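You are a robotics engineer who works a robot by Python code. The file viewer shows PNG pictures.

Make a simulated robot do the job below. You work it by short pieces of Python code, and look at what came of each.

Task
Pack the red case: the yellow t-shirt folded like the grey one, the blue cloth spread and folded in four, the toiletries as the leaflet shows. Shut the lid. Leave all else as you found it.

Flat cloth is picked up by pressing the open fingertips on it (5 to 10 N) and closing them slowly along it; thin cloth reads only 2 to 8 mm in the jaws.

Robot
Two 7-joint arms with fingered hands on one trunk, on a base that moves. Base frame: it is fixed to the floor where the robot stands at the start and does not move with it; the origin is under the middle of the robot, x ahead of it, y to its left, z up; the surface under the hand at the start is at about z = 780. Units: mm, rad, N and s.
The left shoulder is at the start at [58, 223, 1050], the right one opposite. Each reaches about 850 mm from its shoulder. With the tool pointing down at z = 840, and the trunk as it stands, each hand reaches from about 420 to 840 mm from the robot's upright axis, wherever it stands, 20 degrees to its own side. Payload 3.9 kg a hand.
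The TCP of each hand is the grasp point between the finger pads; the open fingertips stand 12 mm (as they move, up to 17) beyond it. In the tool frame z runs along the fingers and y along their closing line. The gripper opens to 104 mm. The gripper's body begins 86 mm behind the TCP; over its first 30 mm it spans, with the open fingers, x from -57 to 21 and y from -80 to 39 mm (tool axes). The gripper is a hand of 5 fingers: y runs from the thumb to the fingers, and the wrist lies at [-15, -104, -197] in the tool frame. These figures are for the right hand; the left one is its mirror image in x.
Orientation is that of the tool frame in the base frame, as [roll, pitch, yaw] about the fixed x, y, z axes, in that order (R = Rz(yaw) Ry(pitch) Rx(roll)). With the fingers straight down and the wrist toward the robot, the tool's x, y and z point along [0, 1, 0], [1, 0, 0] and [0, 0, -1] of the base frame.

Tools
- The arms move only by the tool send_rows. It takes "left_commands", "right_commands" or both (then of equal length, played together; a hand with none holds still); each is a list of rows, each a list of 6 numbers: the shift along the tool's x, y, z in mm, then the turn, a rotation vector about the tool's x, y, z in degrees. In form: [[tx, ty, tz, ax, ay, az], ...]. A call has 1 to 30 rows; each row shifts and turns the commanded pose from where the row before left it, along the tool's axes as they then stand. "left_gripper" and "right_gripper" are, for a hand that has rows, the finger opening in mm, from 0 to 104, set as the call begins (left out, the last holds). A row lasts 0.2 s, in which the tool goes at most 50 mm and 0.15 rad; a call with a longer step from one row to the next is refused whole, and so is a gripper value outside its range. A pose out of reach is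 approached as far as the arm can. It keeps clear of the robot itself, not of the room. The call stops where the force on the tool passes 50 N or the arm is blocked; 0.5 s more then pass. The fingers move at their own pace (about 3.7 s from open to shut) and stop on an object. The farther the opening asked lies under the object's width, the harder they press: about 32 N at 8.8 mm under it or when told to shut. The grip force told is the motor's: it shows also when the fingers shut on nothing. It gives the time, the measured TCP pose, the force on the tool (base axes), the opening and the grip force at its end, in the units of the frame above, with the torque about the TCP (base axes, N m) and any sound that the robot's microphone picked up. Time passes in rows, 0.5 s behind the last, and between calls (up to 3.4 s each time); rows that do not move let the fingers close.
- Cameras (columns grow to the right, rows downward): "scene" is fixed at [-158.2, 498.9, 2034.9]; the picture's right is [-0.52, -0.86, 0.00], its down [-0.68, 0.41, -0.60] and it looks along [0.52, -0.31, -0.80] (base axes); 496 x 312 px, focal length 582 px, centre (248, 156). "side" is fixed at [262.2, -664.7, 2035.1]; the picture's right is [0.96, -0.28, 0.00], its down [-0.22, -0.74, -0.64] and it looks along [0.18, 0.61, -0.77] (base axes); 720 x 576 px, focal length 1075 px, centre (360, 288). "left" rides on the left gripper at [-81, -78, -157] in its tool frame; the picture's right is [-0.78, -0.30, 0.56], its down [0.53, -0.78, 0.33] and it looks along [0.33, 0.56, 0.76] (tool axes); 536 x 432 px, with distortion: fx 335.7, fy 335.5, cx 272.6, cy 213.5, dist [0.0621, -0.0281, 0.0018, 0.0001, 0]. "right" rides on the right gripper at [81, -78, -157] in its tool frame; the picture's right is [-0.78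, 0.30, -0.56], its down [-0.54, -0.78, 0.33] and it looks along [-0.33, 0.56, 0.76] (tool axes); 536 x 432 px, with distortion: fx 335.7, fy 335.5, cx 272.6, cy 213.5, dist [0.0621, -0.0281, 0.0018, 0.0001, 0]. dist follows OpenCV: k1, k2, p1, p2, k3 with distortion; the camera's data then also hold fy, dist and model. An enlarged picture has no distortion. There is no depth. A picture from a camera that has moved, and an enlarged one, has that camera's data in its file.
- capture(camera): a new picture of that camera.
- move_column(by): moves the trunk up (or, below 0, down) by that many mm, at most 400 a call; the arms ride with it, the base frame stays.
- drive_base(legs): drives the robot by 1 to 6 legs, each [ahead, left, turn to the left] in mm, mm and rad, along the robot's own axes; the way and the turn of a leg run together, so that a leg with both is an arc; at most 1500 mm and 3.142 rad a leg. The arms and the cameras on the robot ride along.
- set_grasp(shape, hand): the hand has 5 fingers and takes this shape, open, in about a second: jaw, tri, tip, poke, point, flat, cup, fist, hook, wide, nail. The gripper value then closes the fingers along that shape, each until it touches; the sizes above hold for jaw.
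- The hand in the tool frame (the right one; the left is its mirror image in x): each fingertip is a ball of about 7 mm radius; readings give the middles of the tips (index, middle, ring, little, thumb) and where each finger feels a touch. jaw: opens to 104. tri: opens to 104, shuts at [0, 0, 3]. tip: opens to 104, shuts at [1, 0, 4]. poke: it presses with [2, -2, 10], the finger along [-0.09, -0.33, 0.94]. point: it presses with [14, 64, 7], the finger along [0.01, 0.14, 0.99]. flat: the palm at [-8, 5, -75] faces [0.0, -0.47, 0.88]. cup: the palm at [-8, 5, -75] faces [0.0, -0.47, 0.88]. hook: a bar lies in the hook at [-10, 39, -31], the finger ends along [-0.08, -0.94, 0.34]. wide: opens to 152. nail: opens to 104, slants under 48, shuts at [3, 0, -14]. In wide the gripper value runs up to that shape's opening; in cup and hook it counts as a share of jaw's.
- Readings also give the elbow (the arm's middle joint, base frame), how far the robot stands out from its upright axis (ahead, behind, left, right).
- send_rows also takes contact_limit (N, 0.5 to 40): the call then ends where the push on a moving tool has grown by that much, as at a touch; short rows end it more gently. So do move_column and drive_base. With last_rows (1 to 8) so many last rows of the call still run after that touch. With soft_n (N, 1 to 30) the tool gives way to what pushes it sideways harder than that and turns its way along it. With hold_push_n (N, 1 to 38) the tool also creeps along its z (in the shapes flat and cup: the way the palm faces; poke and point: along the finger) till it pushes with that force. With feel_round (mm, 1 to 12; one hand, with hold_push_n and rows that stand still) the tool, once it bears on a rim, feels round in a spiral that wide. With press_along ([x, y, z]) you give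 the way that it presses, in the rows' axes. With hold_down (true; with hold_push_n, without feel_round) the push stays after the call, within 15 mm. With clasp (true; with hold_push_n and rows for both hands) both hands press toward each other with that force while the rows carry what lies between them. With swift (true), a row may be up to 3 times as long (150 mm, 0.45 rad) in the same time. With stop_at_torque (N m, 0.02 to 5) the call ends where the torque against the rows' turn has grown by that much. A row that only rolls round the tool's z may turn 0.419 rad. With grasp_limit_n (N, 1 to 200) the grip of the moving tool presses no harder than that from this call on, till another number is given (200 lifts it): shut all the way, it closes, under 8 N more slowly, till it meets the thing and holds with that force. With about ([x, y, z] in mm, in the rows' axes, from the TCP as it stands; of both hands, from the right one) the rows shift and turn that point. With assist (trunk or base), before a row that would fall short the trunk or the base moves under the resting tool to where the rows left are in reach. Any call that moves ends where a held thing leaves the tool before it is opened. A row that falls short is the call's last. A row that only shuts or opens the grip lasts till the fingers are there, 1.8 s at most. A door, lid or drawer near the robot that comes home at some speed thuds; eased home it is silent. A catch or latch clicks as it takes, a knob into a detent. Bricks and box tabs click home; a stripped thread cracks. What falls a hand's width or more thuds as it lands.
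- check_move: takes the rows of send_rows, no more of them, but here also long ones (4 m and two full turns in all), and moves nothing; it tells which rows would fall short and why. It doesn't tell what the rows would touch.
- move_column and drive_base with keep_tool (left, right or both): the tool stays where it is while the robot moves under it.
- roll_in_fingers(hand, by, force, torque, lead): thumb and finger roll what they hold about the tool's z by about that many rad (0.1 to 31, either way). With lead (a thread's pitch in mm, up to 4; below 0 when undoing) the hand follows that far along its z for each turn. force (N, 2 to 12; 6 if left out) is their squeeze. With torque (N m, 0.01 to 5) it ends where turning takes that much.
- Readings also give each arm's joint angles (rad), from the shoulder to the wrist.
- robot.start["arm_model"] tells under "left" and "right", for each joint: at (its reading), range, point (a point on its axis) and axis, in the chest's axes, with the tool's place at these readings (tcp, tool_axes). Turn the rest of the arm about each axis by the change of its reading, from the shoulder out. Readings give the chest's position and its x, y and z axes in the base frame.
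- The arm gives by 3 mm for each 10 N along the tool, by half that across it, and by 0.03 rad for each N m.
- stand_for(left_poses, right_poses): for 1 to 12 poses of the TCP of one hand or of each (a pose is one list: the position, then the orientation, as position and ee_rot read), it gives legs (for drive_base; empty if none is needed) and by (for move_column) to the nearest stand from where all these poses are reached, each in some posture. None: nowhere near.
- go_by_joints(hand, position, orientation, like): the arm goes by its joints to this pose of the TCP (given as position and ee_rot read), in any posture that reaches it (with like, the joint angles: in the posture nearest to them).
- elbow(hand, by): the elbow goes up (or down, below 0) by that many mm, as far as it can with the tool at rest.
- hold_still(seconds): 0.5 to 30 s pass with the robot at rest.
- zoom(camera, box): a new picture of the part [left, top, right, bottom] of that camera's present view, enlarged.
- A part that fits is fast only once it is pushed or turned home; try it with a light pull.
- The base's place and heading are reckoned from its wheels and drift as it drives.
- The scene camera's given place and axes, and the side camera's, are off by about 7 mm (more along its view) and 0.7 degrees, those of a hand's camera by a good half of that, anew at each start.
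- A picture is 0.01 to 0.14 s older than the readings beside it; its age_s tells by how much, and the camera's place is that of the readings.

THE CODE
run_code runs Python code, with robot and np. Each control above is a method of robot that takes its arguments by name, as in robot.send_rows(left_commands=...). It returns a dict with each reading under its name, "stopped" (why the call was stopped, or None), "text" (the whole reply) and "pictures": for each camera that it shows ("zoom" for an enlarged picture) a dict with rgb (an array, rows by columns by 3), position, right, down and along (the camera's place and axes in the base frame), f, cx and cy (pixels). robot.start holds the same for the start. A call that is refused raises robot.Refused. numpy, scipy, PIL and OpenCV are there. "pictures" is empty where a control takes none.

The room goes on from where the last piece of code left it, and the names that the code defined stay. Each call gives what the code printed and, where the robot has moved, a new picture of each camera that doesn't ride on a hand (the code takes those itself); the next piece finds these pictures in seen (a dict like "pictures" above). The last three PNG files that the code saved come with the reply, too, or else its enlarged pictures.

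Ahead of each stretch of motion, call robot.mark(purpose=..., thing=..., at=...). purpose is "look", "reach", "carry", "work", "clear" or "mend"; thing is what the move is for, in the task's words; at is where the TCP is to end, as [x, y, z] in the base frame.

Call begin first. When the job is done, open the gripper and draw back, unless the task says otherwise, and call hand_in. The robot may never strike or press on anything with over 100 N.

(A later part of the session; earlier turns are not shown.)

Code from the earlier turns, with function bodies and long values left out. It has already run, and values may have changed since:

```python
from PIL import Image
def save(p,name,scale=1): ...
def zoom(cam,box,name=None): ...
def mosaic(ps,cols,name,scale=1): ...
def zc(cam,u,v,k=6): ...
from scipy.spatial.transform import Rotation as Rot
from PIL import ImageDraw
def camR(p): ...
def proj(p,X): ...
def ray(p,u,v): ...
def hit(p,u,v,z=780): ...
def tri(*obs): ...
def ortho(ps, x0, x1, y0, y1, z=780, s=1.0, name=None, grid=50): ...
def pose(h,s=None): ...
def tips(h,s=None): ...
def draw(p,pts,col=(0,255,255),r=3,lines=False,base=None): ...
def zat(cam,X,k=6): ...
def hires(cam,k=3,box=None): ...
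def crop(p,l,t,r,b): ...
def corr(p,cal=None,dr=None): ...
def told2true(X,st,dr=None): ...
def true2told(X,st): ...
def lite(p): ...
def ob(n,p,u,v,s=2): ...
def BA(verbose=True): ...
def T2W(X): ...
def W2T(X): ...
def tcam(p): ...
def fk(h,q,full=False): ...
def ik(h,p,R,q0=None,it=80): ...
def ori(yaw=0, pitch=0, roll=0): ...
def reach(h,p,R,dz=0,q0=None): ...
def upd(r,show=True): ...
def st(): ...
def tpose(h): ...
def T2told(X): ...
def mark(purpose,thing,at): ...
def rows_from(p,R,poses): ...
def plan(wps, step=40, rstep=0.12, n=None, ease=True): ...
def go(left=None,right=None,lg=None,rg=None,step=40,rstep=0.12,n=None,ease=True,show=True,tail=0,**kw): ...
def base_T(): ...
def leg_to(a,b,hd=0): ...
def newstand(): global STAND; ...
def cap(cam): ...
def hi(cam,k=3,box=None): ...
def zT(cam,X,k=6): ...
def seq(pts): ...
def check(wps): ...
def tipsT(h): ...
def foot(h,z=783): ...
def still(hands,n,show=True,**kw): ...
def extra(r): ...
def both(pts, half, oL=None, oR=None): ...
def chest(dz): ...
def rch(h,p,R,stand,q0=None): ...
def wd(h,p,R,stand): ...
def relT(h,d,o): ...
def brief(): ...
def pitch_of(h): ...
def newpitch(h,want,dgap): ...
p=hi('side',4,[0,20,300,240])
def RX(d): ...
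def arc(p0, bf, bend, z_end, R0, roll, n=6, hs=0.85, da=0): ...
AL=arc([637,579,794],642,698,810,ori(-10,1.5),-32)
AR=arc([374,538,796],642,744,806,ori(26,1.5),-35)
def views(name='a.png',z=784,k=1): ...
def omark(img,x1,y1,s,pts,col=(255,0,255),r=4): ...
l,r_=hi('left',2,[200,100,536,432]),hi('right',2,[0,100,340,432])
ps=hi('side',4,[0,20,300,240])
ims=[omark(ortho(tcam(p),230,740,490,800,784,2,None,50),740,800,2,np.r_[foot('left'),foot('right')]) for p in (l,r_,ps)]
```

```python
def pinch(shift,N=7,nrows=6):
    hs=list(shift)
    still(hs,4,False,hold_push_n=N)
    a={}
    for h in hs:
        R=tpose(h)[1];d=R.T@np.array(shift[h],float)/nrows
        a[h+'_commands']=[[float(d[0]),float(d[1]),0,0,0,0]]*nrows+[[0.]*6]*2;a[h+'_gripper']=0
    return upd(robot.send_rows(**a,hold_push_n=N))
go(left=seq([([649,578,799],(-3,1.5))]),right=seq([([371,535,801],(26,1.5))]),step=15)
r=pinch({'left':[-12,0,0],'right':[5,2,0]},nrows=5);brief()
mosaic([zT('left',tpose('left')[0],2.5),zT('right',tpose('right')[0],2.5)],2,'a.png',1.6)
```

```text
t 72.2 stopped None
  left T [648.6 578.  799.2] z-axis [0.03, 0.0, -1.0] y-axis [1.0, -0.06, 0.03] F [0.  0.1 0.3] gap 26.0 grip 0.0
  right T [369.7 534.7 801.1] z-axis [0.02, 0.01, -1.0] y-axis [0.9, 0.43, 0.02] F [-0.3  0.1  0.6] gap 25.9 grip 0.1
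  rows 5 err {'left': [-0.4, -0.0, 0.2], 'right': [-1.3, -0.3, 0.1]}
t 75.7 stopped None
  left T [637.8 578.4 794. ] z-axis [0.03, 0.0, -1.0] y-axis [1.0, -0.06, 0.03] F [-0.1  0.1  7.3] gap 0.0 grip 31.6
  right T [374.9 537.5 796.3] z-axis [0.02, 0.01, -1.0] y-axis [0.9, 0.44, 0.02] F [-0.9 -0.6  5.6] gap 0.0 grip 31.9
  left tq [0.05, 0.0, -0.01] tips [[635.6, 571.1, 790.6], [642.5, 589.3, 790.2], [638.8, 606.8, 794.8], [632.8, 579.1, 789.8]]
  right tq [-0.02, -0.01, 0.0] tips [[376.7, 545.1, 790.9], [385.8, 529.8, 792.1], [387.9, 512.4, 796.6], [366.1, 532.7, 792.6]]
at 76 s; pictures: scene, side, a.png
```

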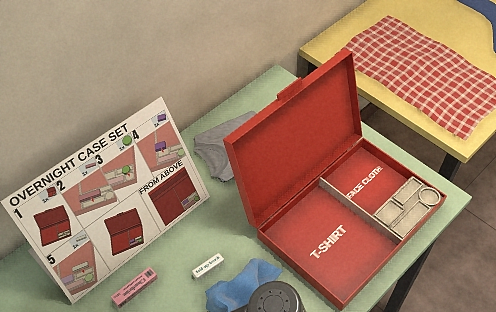

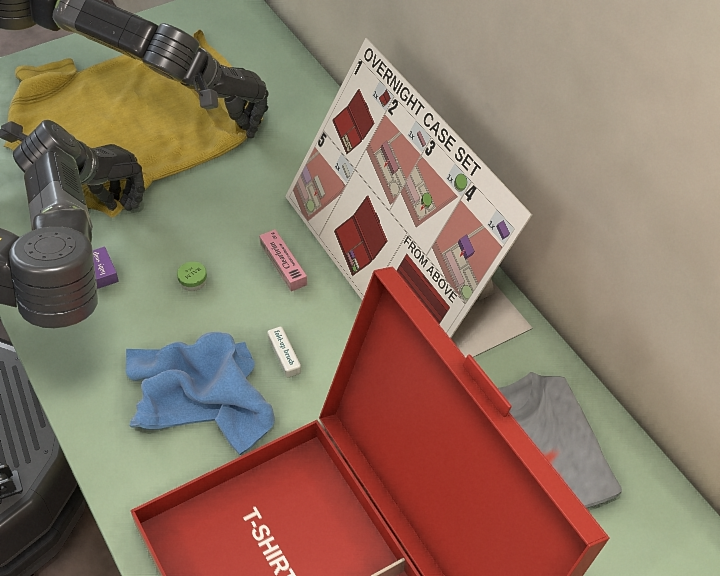

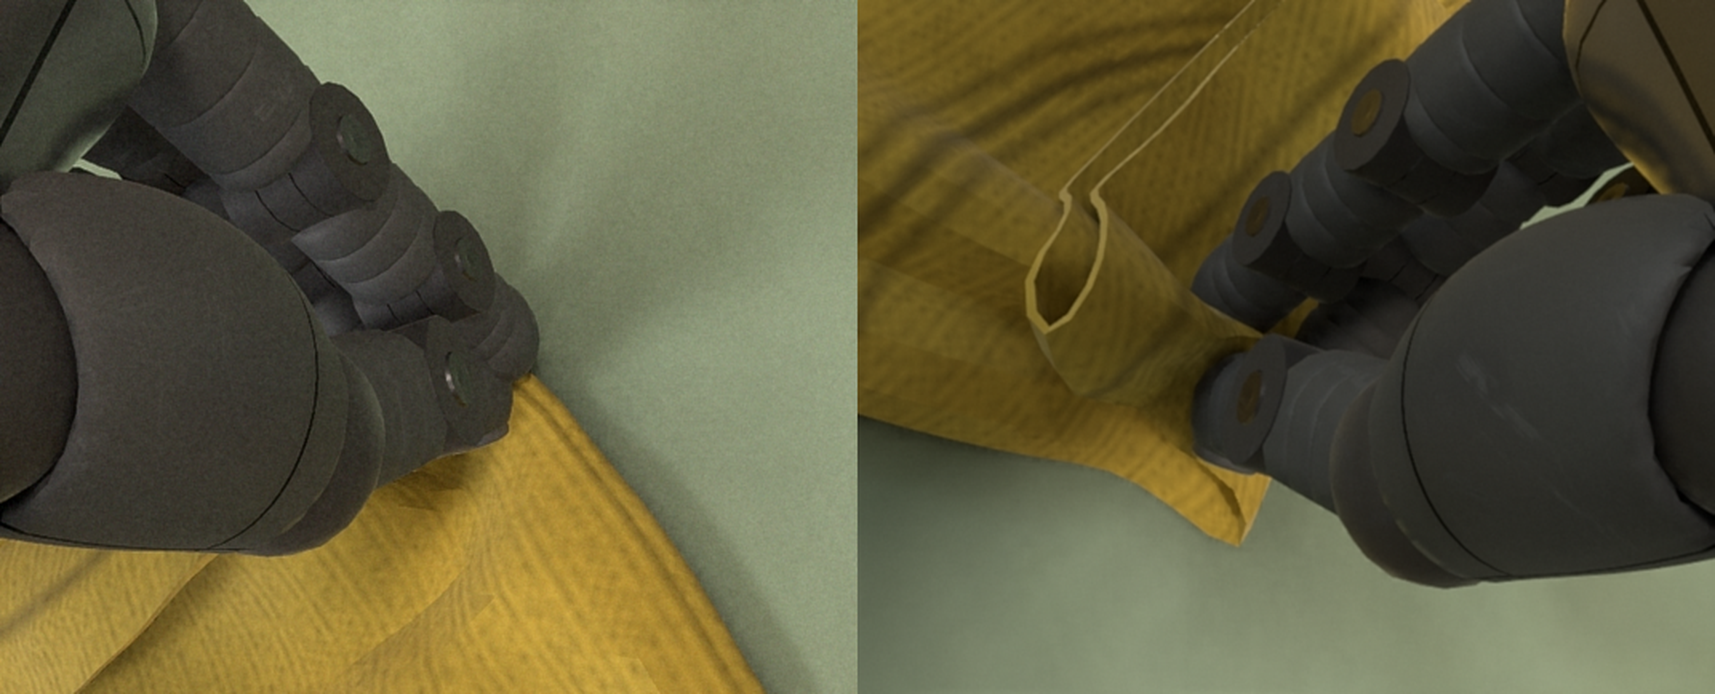

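```python
mark('work','yellow t-shirt',[637,698,810])
AL=arc(tpose('left')[0],642,698,812,tpose('left')[1],-32,n=8);AR=arc(tpose('right')[0],642,744,808,tpose('right')[1],-35,n=8)
for a,b in zip(AL,AR): print(a[0],b[0])
r=go(left=[(p+[0,0,3],R) for p,R in AL[:4]],right=[(p+[0,0,3],R) for p,R in AR[:4]],step=18)
mosaic([cap('left'),cap('right')],2,'a.png',1.6)
save(hi('side',4,[0,20,300,240]),'b.png',1.2)
```

```text
[637.8 583.  810.4] [374.9 545.3 826.5]
[637.8 595.9 824.7] [374.9 567.7 852.2]
[637.8 615.3 835. ] [374.9 601.2 870. ]
[637.8 638.2 840.1] [374.9 640.7 877.1]
[637.8 661.1 839.5] [374.9 680.3 872.9]
[637.8 680.5 833.7] [374.9 713.8 858.1]
[637.8 693.4 823.9] [374.9 736.1 835.2]
[637.8 698.  812. ] [374.9 744.  808. ]
t 79.7 stopped None
  left T [637.3 637.9 836.9] z-axis [0.03, -0.28, -0.96] y-axis [1.0, -0.05, 0.04] F [ 0.3 -0.4  0.1] gap 0.0 grip 3.0
  right T [375.7 639.  877. ] z-axis [0.02, -0.29, -0.96] y-axis [0.9, 0.42, -0.11] F [-0.1  0.   0.1] gap 0.0 grip 32.4
  rows 11 err {'left': [-0.5, -0.3, -6.2], 'right': [0.8, -1.8, -3.1]}
at 81 s; pictures: scene, side, a.png, b.png
```

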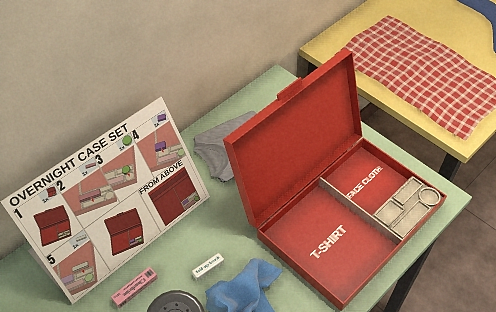

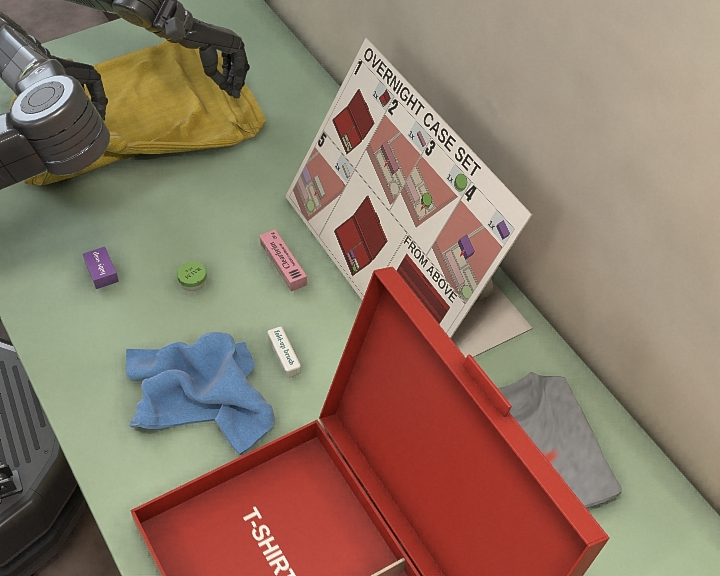

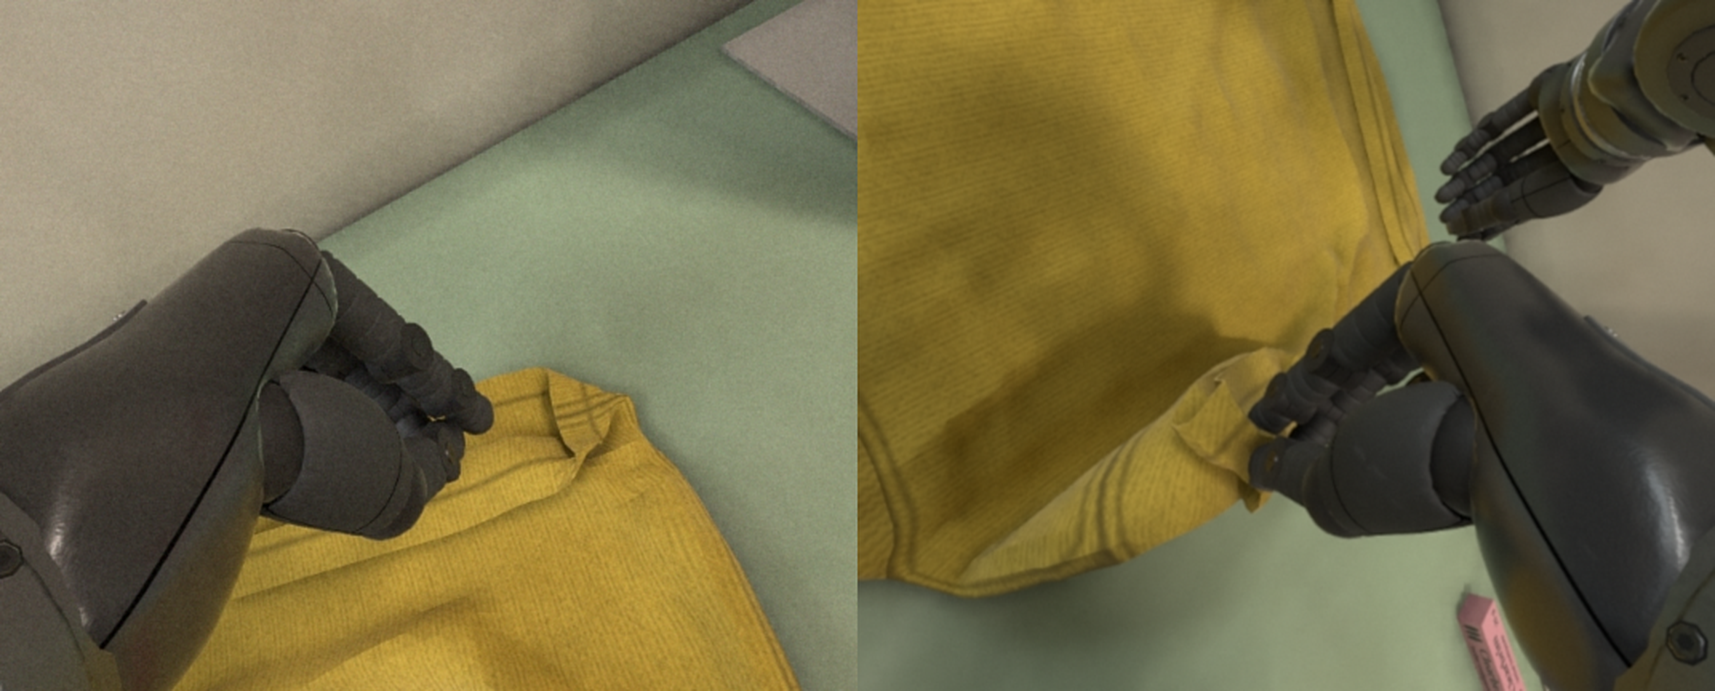

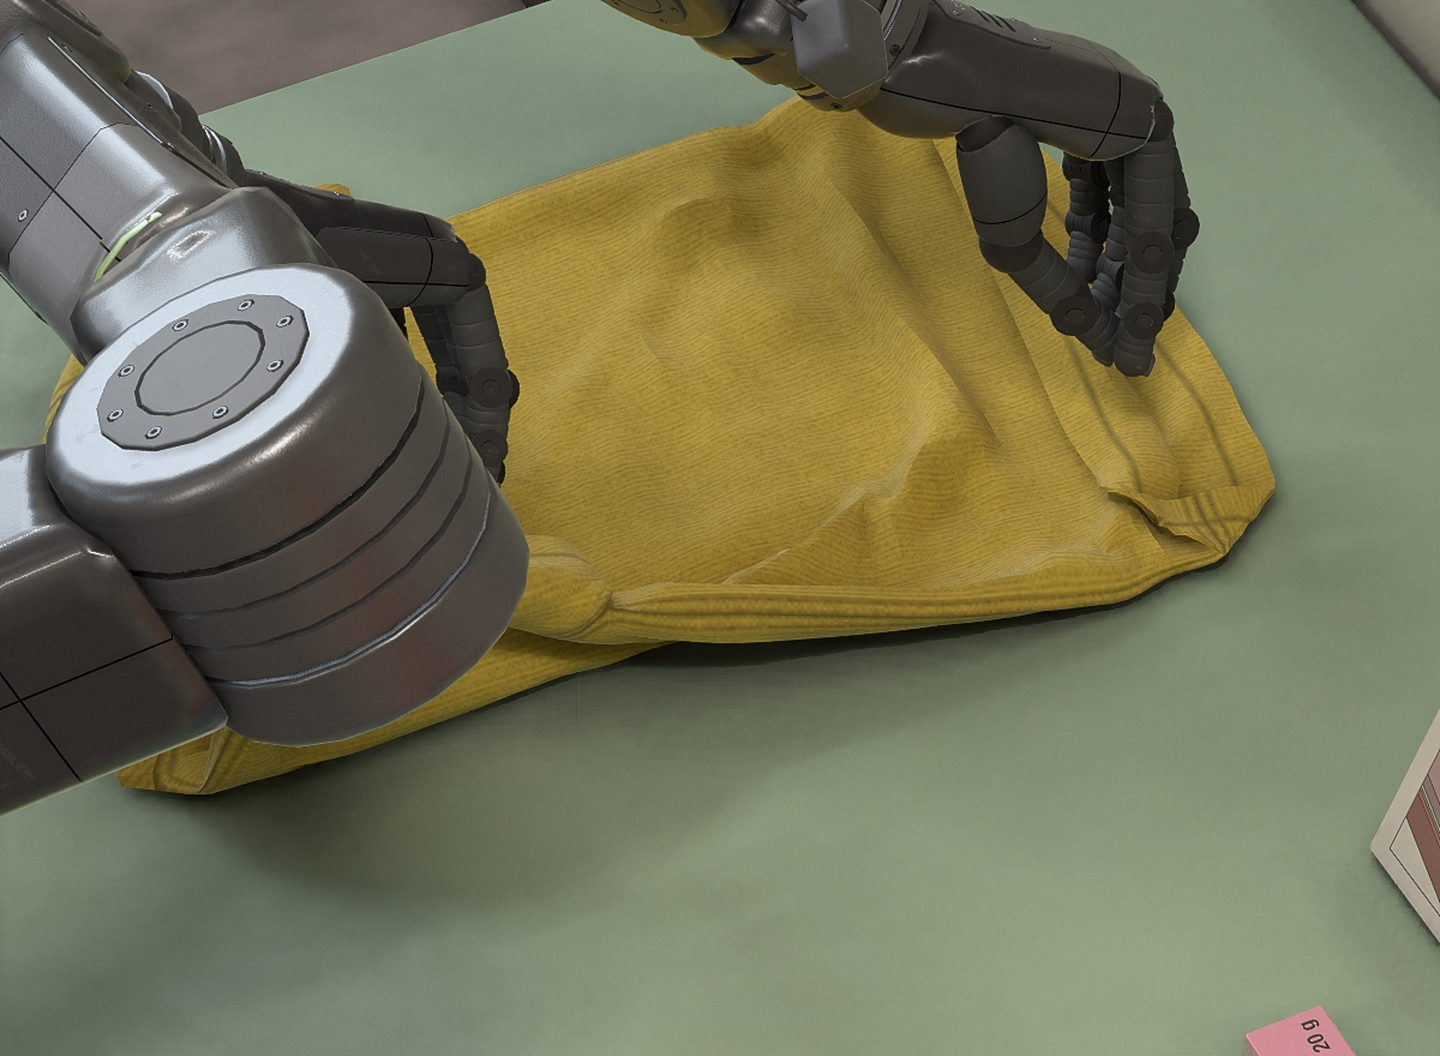

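```python
l=hi('left',2,[200,150,536,432]);ps=hi('side',5,[100,30,290,190])
ims=[ortho(tcam(p),480,740,530,760,786,3.5,None,25) for p in (l,ps)]
mosaic(ims,2,'b.png')
```

```text
at 84 s; pictures: b.png
```

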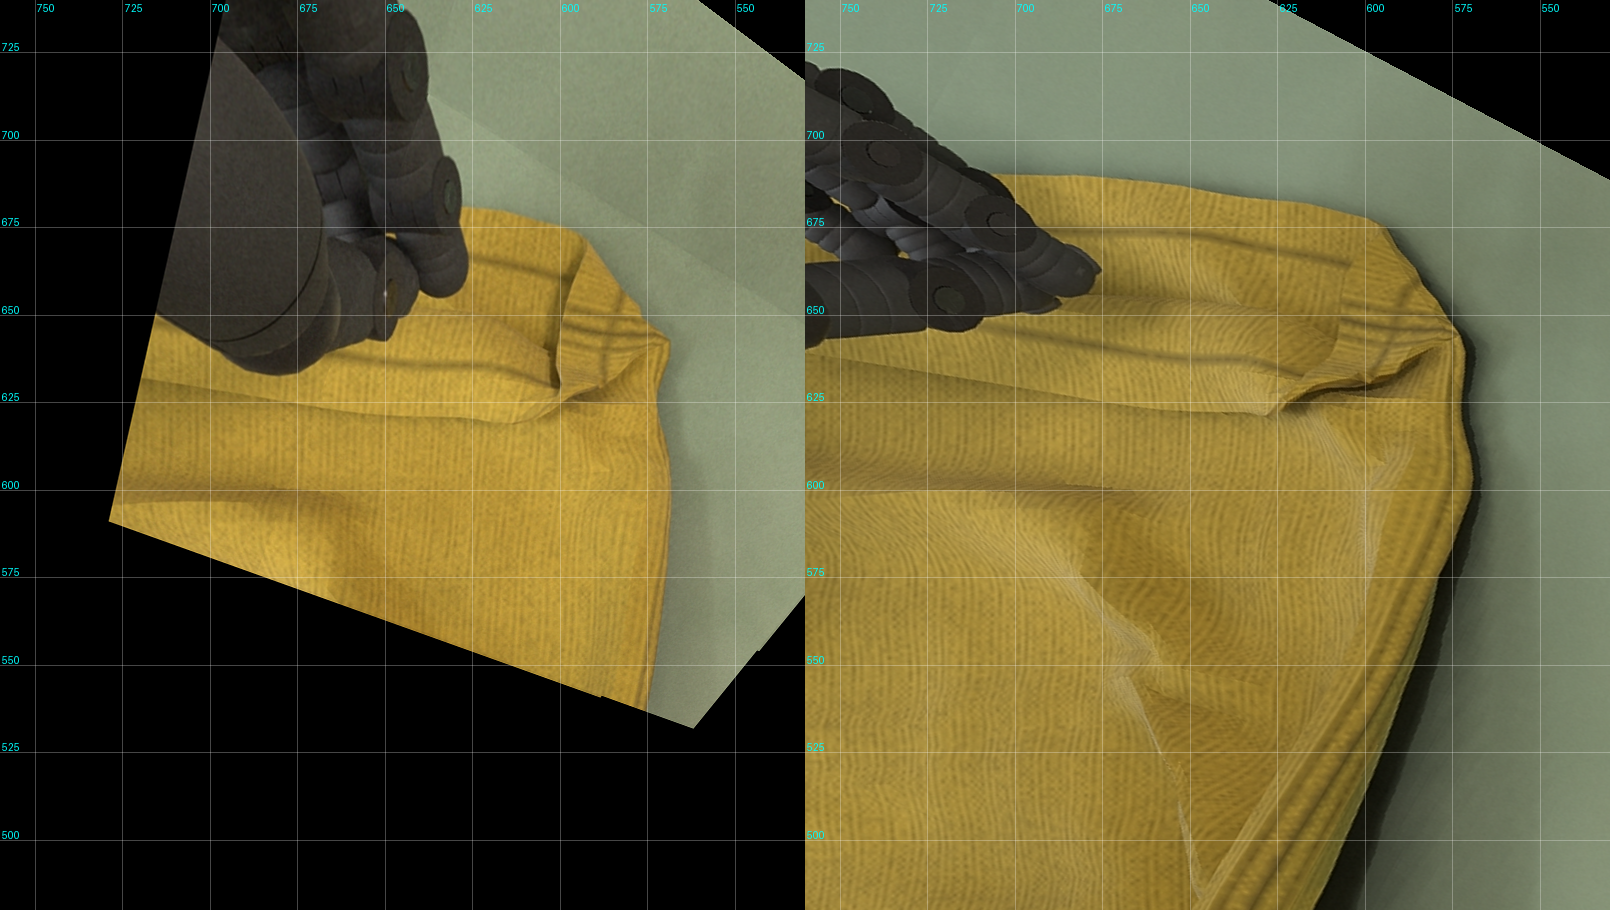

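```python
mark('mend','yellow t-shirt',[630,586,795])
go(left=seq([([628,595,835],(0,1.5,-5)),([624,586,815],(0,1.5)),([624,586,800],(0,1.5))]),lg=40,step=12)
r=pinch({'left':[10,0,0]},nrows=7);brief()
p,R=tpose('left')
r=go(left=[(p+[3,8,24],RX(-5)@R),(p+[10,50,48],RX(-14)@R)],step=14)
mosaic([zT('left',tpose('left')[0],1.5),cap('right')],2,'a.png',1.6)
save(hi('side',4,[0,20,300,240]),'b.png',1.2)
```

```text
t 86.7 stopped None
  left T [623.8 585.2 800.3] z-axis [0.03, -0.0, -1.0] y-axis [1.0, 0.0, 0.03] F [-0.1 -0.1  0. ] gap 39.0 grip 0.0
  right T [375.2 639.1 877. ] z-axis [0.02, -0.29, -0.96] y-axis [0.9, 0.42, -0.11] F [0.  0.1 0. ] gap 0.0 grip 32.0
  rows 9 err {'left': [-0.2, -0.8, 0.3]}
t 90.2 stopped None
  left T [633.8 584.7 793.6] z-axis [0.03, -0.0, -1.0] y-axis [1.0, -0.0, 0.03] F [-1.6  0.4  5.7] gap 0.0 grip 32.2
  right T [375.2 639.1 877. ] z-axis [0.02, -0.29, -0.96] y-axis [0.9, 0.42, -0.11] F [ 0.5  0.1 -0.1] gap 0.0 grip 31.6
  left tq [-0.01, 0.11, -0.02] tips [[637.5, 577.9, 789.5], [637.5, 595.4, 790.0], [634.7, 613.1, 793.4], [620.0, 585.1, 789.2]]
  right tq [-0.03, -0.03, 0.01] tips [[376.8, 645.7, 870.1], [386.8, 629.2, 873.8], [388.2, 615.2, 884.8], [368.8, 633.8, 875.3]]
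t 92.3 stopped None
  left T [643.6 636.5 838.4] z-axis [0.03, -0.24, -0.97] y-axis [1.0, 0.01, 0.03] F [ 0.  -0.4  0. ] gap 0.0 grip 31.7
  right T [375.3 639.5 877.1] z-axis [0.02, -0.29, -0.96] y-axis [0.9, 0.42, -0.11] F [-0.1  0.1  0. ] gap 0.0 grip 32.2
  rows 8 err {'left': [-0.2, 1.8, -3.2]}
at 93 s; pictures: scene, side, a.png, b.png
```

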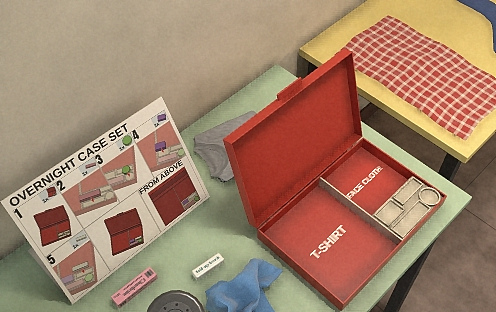

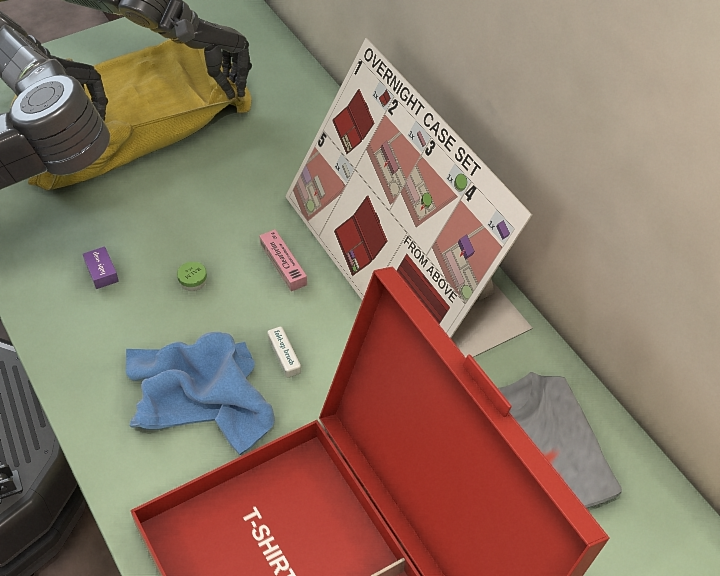

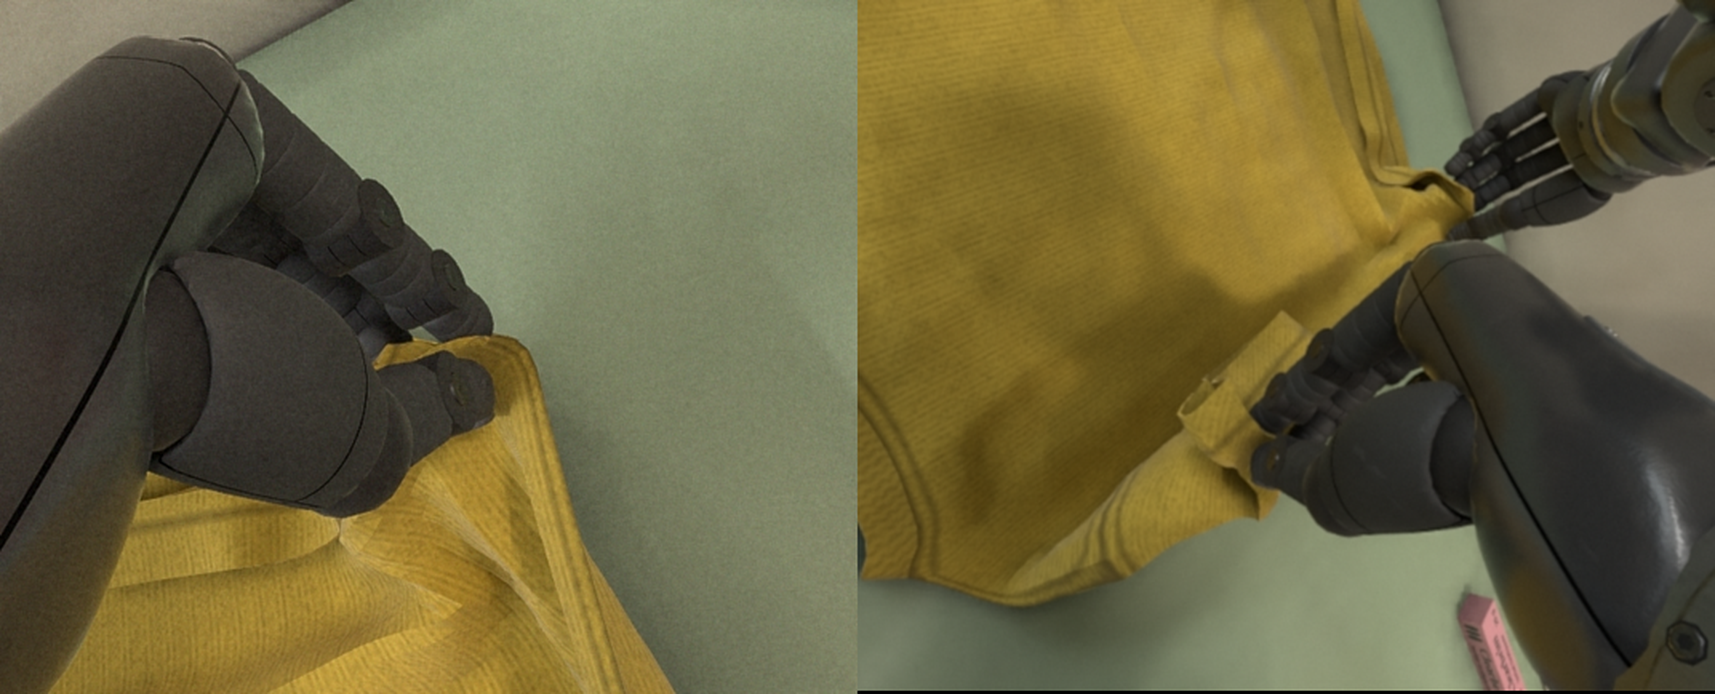

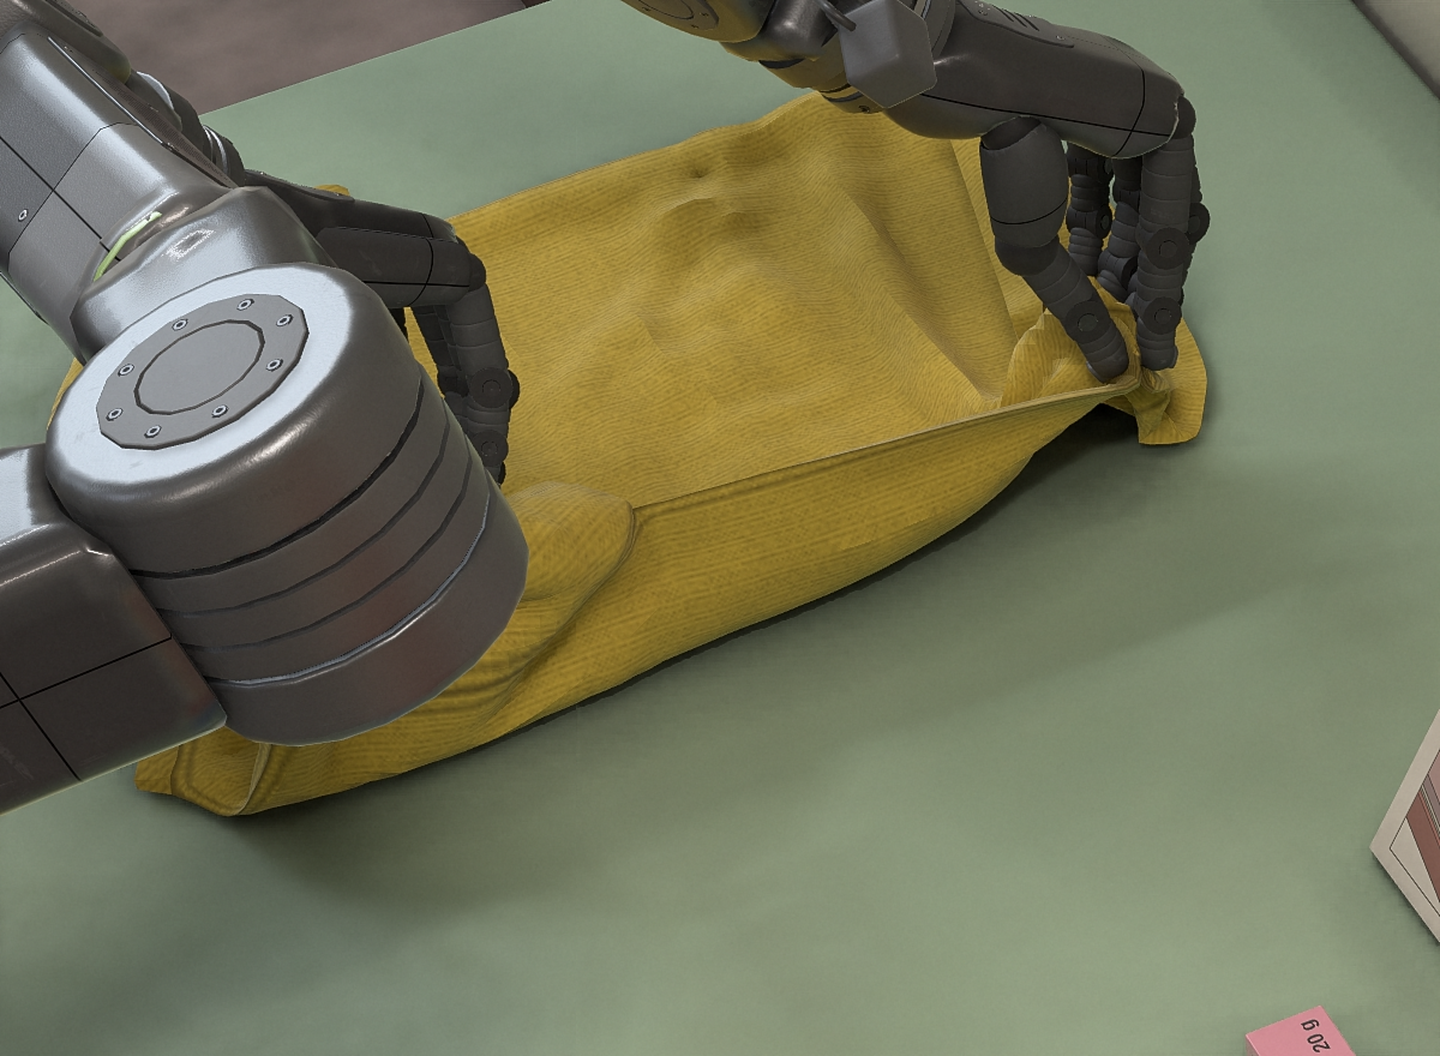

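```python
mark('work','yellow t-shirt',[643,697,818])
RL0=ori(0,1.5);RR0=ori(26,1.5)
r=go(left=[(np.array([643,660,839.]),RX(-25)@RL0),(np.array([643,683,830.]),RX(-36)@RL0),(np.array([643,697,820.]),RX(-42)@RL0)],
     right=[(np.array([375,682,872.]),RX(-24)@RR0),(np.array([375,724,846.]),RX(-32)@RR0),(np.array([375,744,812.]),RX(-37)@RR0)],step=18)
mosaic([cap('left'),cap('right')],2,'a.png',1.6)
ps=hi('side',4,[0,20,300,240]);save(ps,'b.png',1.2)
ortho(tcam(ps),200,740,520,1000,784,2.2,'c.png',50);
```

```text
t 95.2 stopped None
  left T [642.8 696.8 819.9] z-axis [0.03, -0.67, -0.74] y-axis [1.0, 0.02, 0.02] F [-0.1 -0.7  0.4] gap 0.0 grip 32.0
  right T [374.8 744.6 812.4] z-axis [0.02, -0.59, -0.8] y-axis [0.9, 0.37, -0.24] F [ 0.4 -0.1  0.1] gap 0.0 grip 32.1
  rows 10 err {'left': [-0.2, -0.2, -0.1], 'right': [-0.2, 0.6, 0.4]}
at 95 s; pictures: scene, side, a.png, b.png, c.png
```

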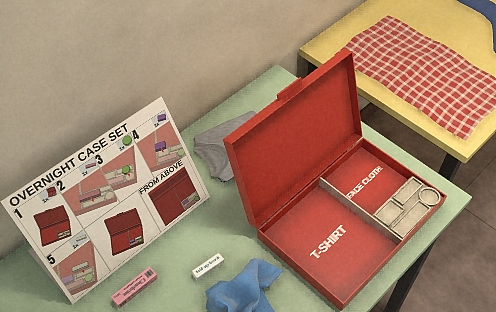

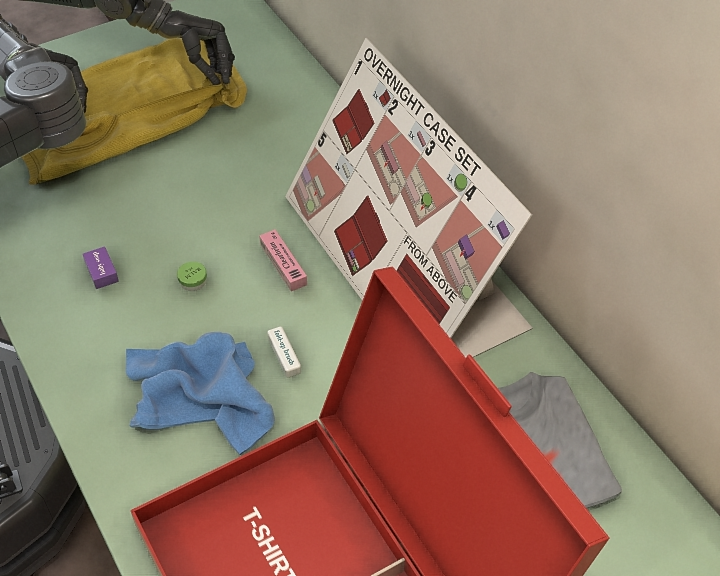

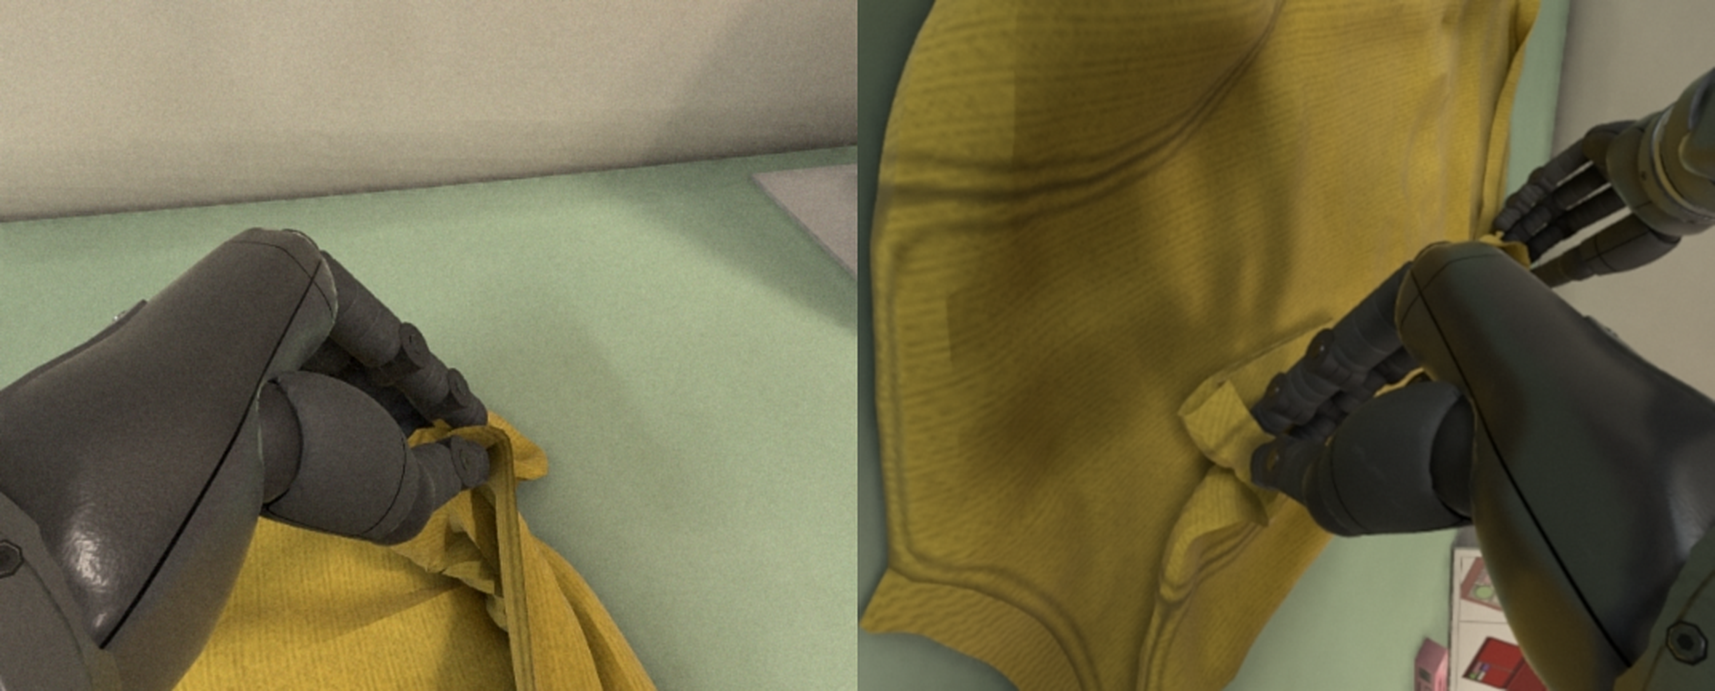

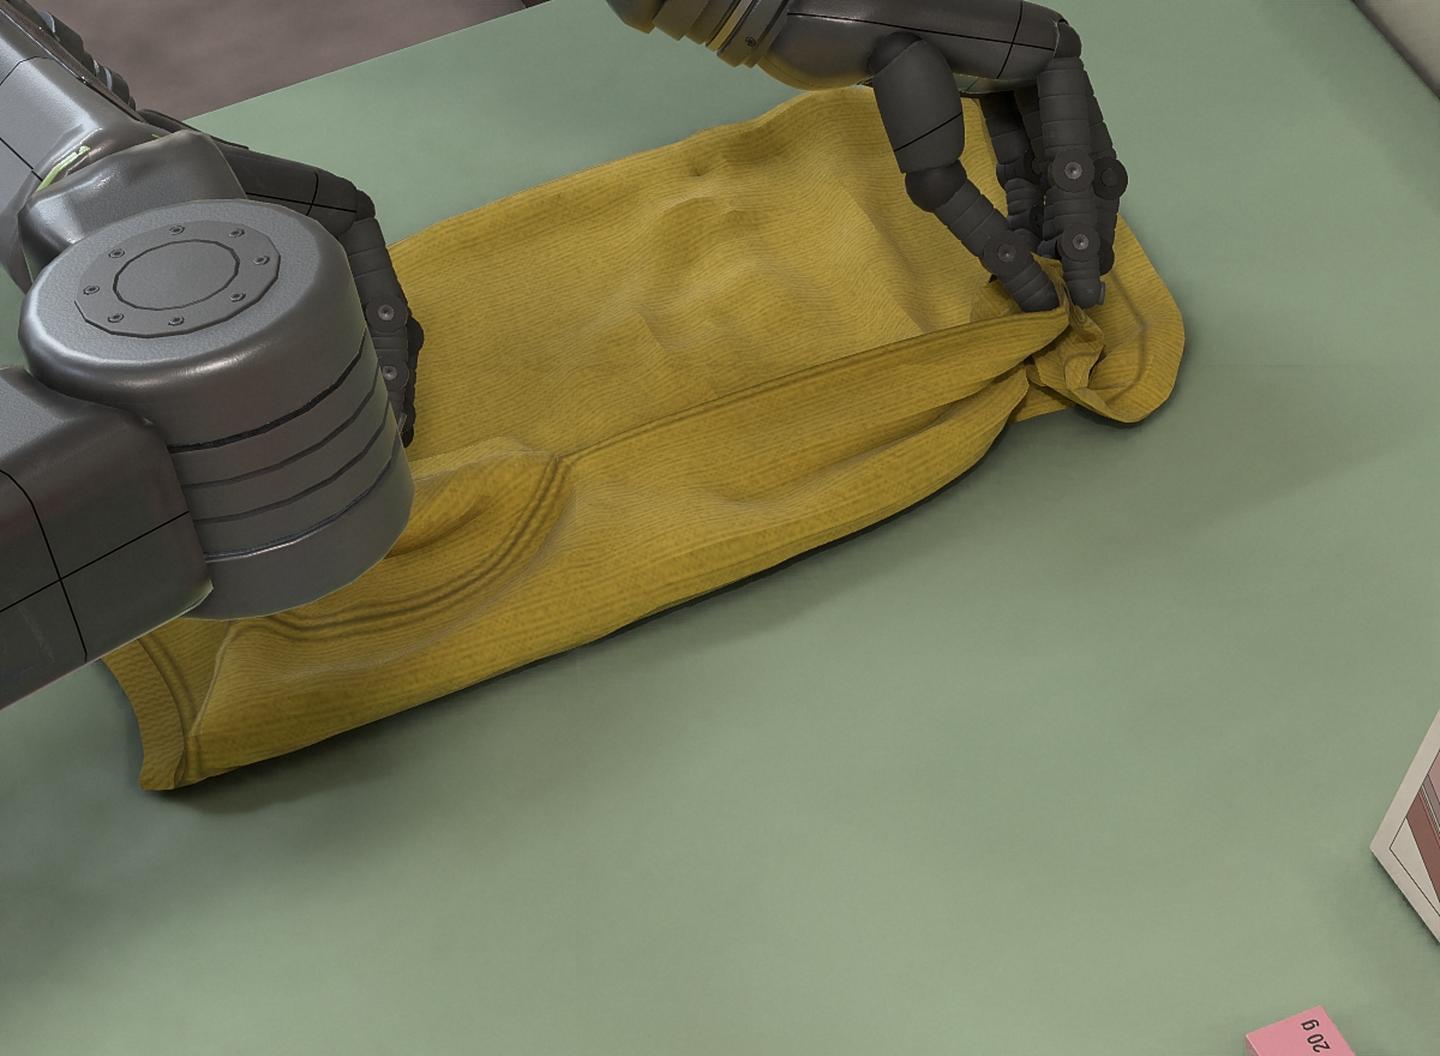

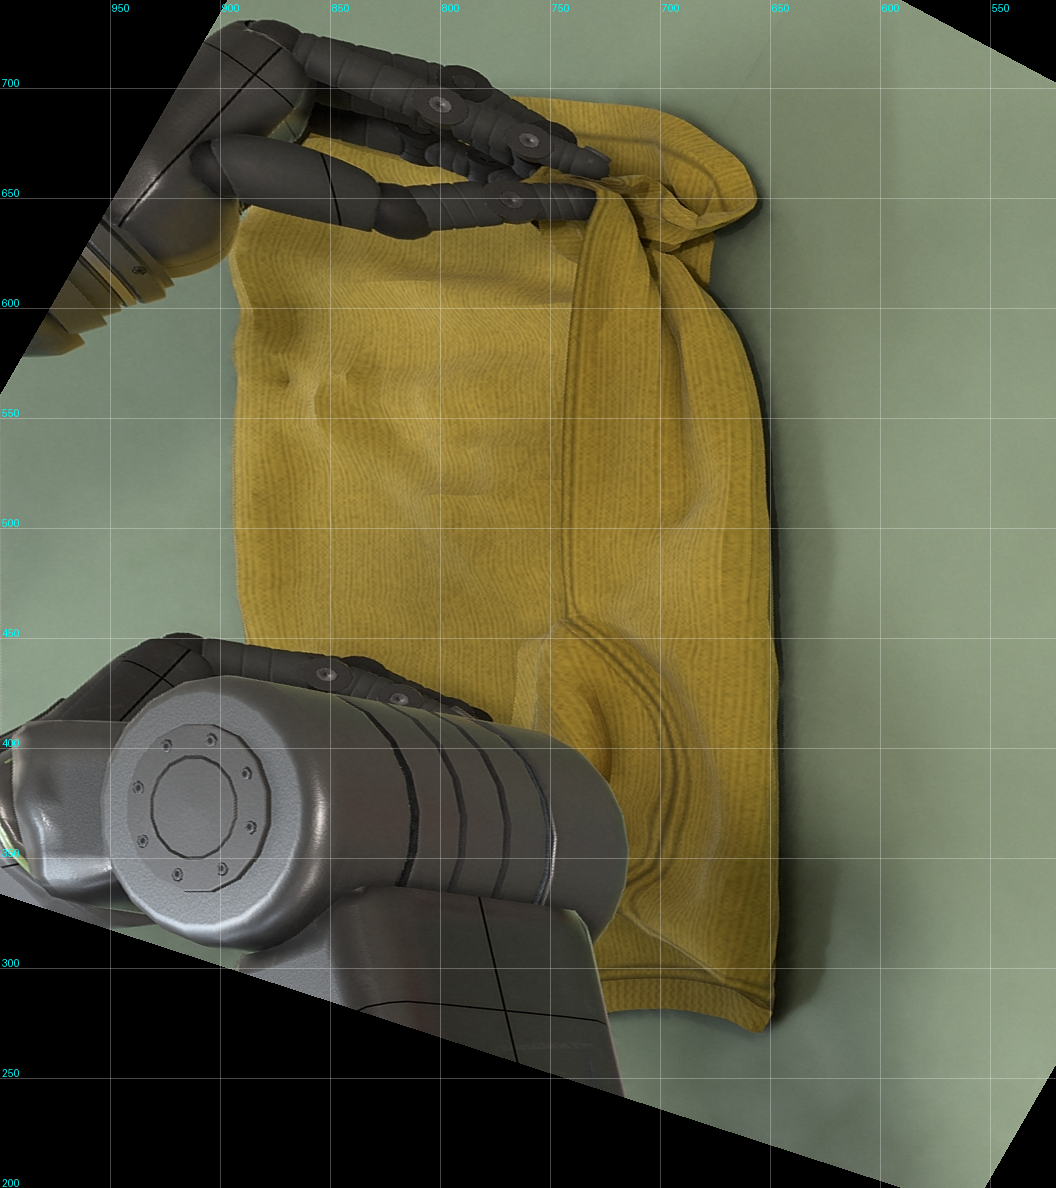

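```python
r_=hi('right',2,[0,0,400,432]);save(r_,'a.png',1.3)
ortho(tcam(r_),220,520,600,920,786,3,'b.png',25);
```

```text
at 95 s; pictures: a.png, b.png
```

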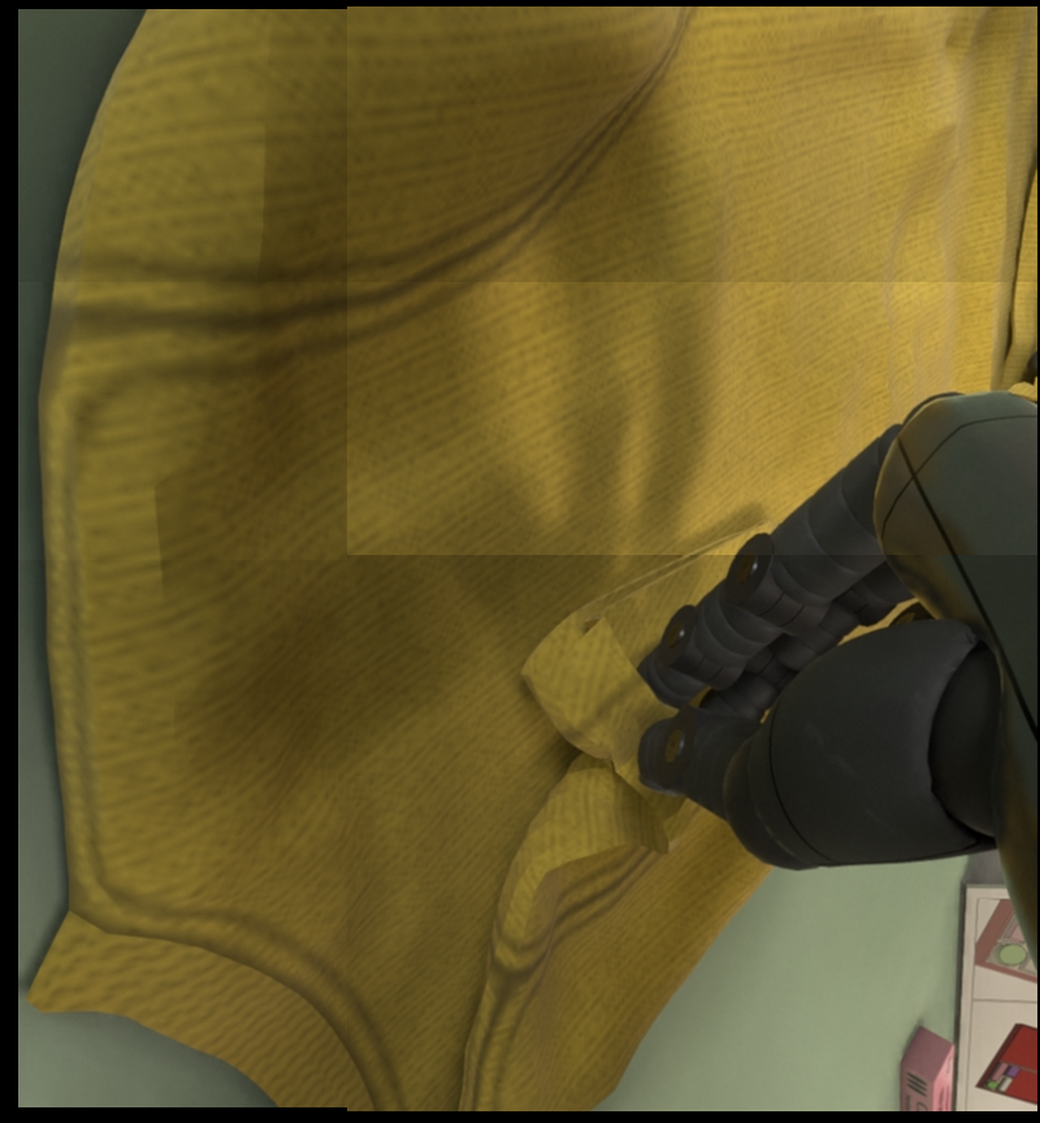

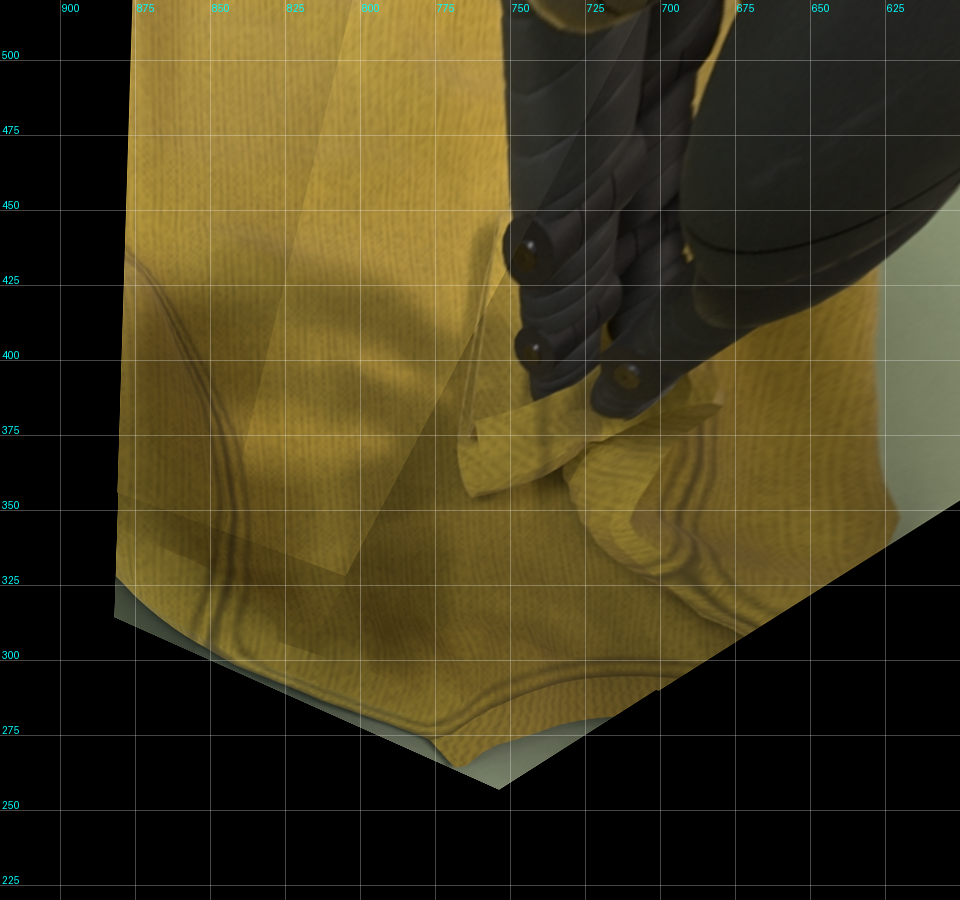

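```python
mark('mend','yellow t-shirt',[643,672,818])
Lw=[([643,672,828],-32),([643,638,829],-20),([643,612,818],-12),([643,640,824],-25),([643,672,818],-40)]
Rw=[([375,702,848],-28),([375,650,864],-18),([375,603,842],-10),([375,652,840],-22),([375,708,811],-35)]
r=go(left=[(np.array(p,float),RX(a)@RL0) for p,a in Lw],right=[(np.array(p,float),RX(a)@RR0) for p,a in Rw],step=20)
ps=hi('side',4,[0,20,300,240]);save(ps,'b.png',1.2)
r_=cap('right')
mosaic([ortho(tcam(ps),220,740,560,960,786,2.2,None,50),ortho(tcam(r_),220,740,560,960,786,2.2,None,50)],2,'c.png')
```

```text
t 99.0 stopped None
  left T [643.1 671.3 818. ] z-axis [0.03, -0.64, -0.77] y-axis [1.0, 0.02, 0.03] F [ 0.  -0.5  0.4] gap 0.0 grip 31.4
  right T [375.4 707.5 811. ] z-axis [0.03, -0.56, -0.83] y-axis [0.9, 0.38, -0.22] F [0.  0.1 0.2] gap 0.0 grip 31.9
  rows 16 err {'left': [0.1, -0.7, 0.0], 'right': [0.4, -0.5, 0.0]}
at 99 s; pictures: scene, side, b.png, c.png
```

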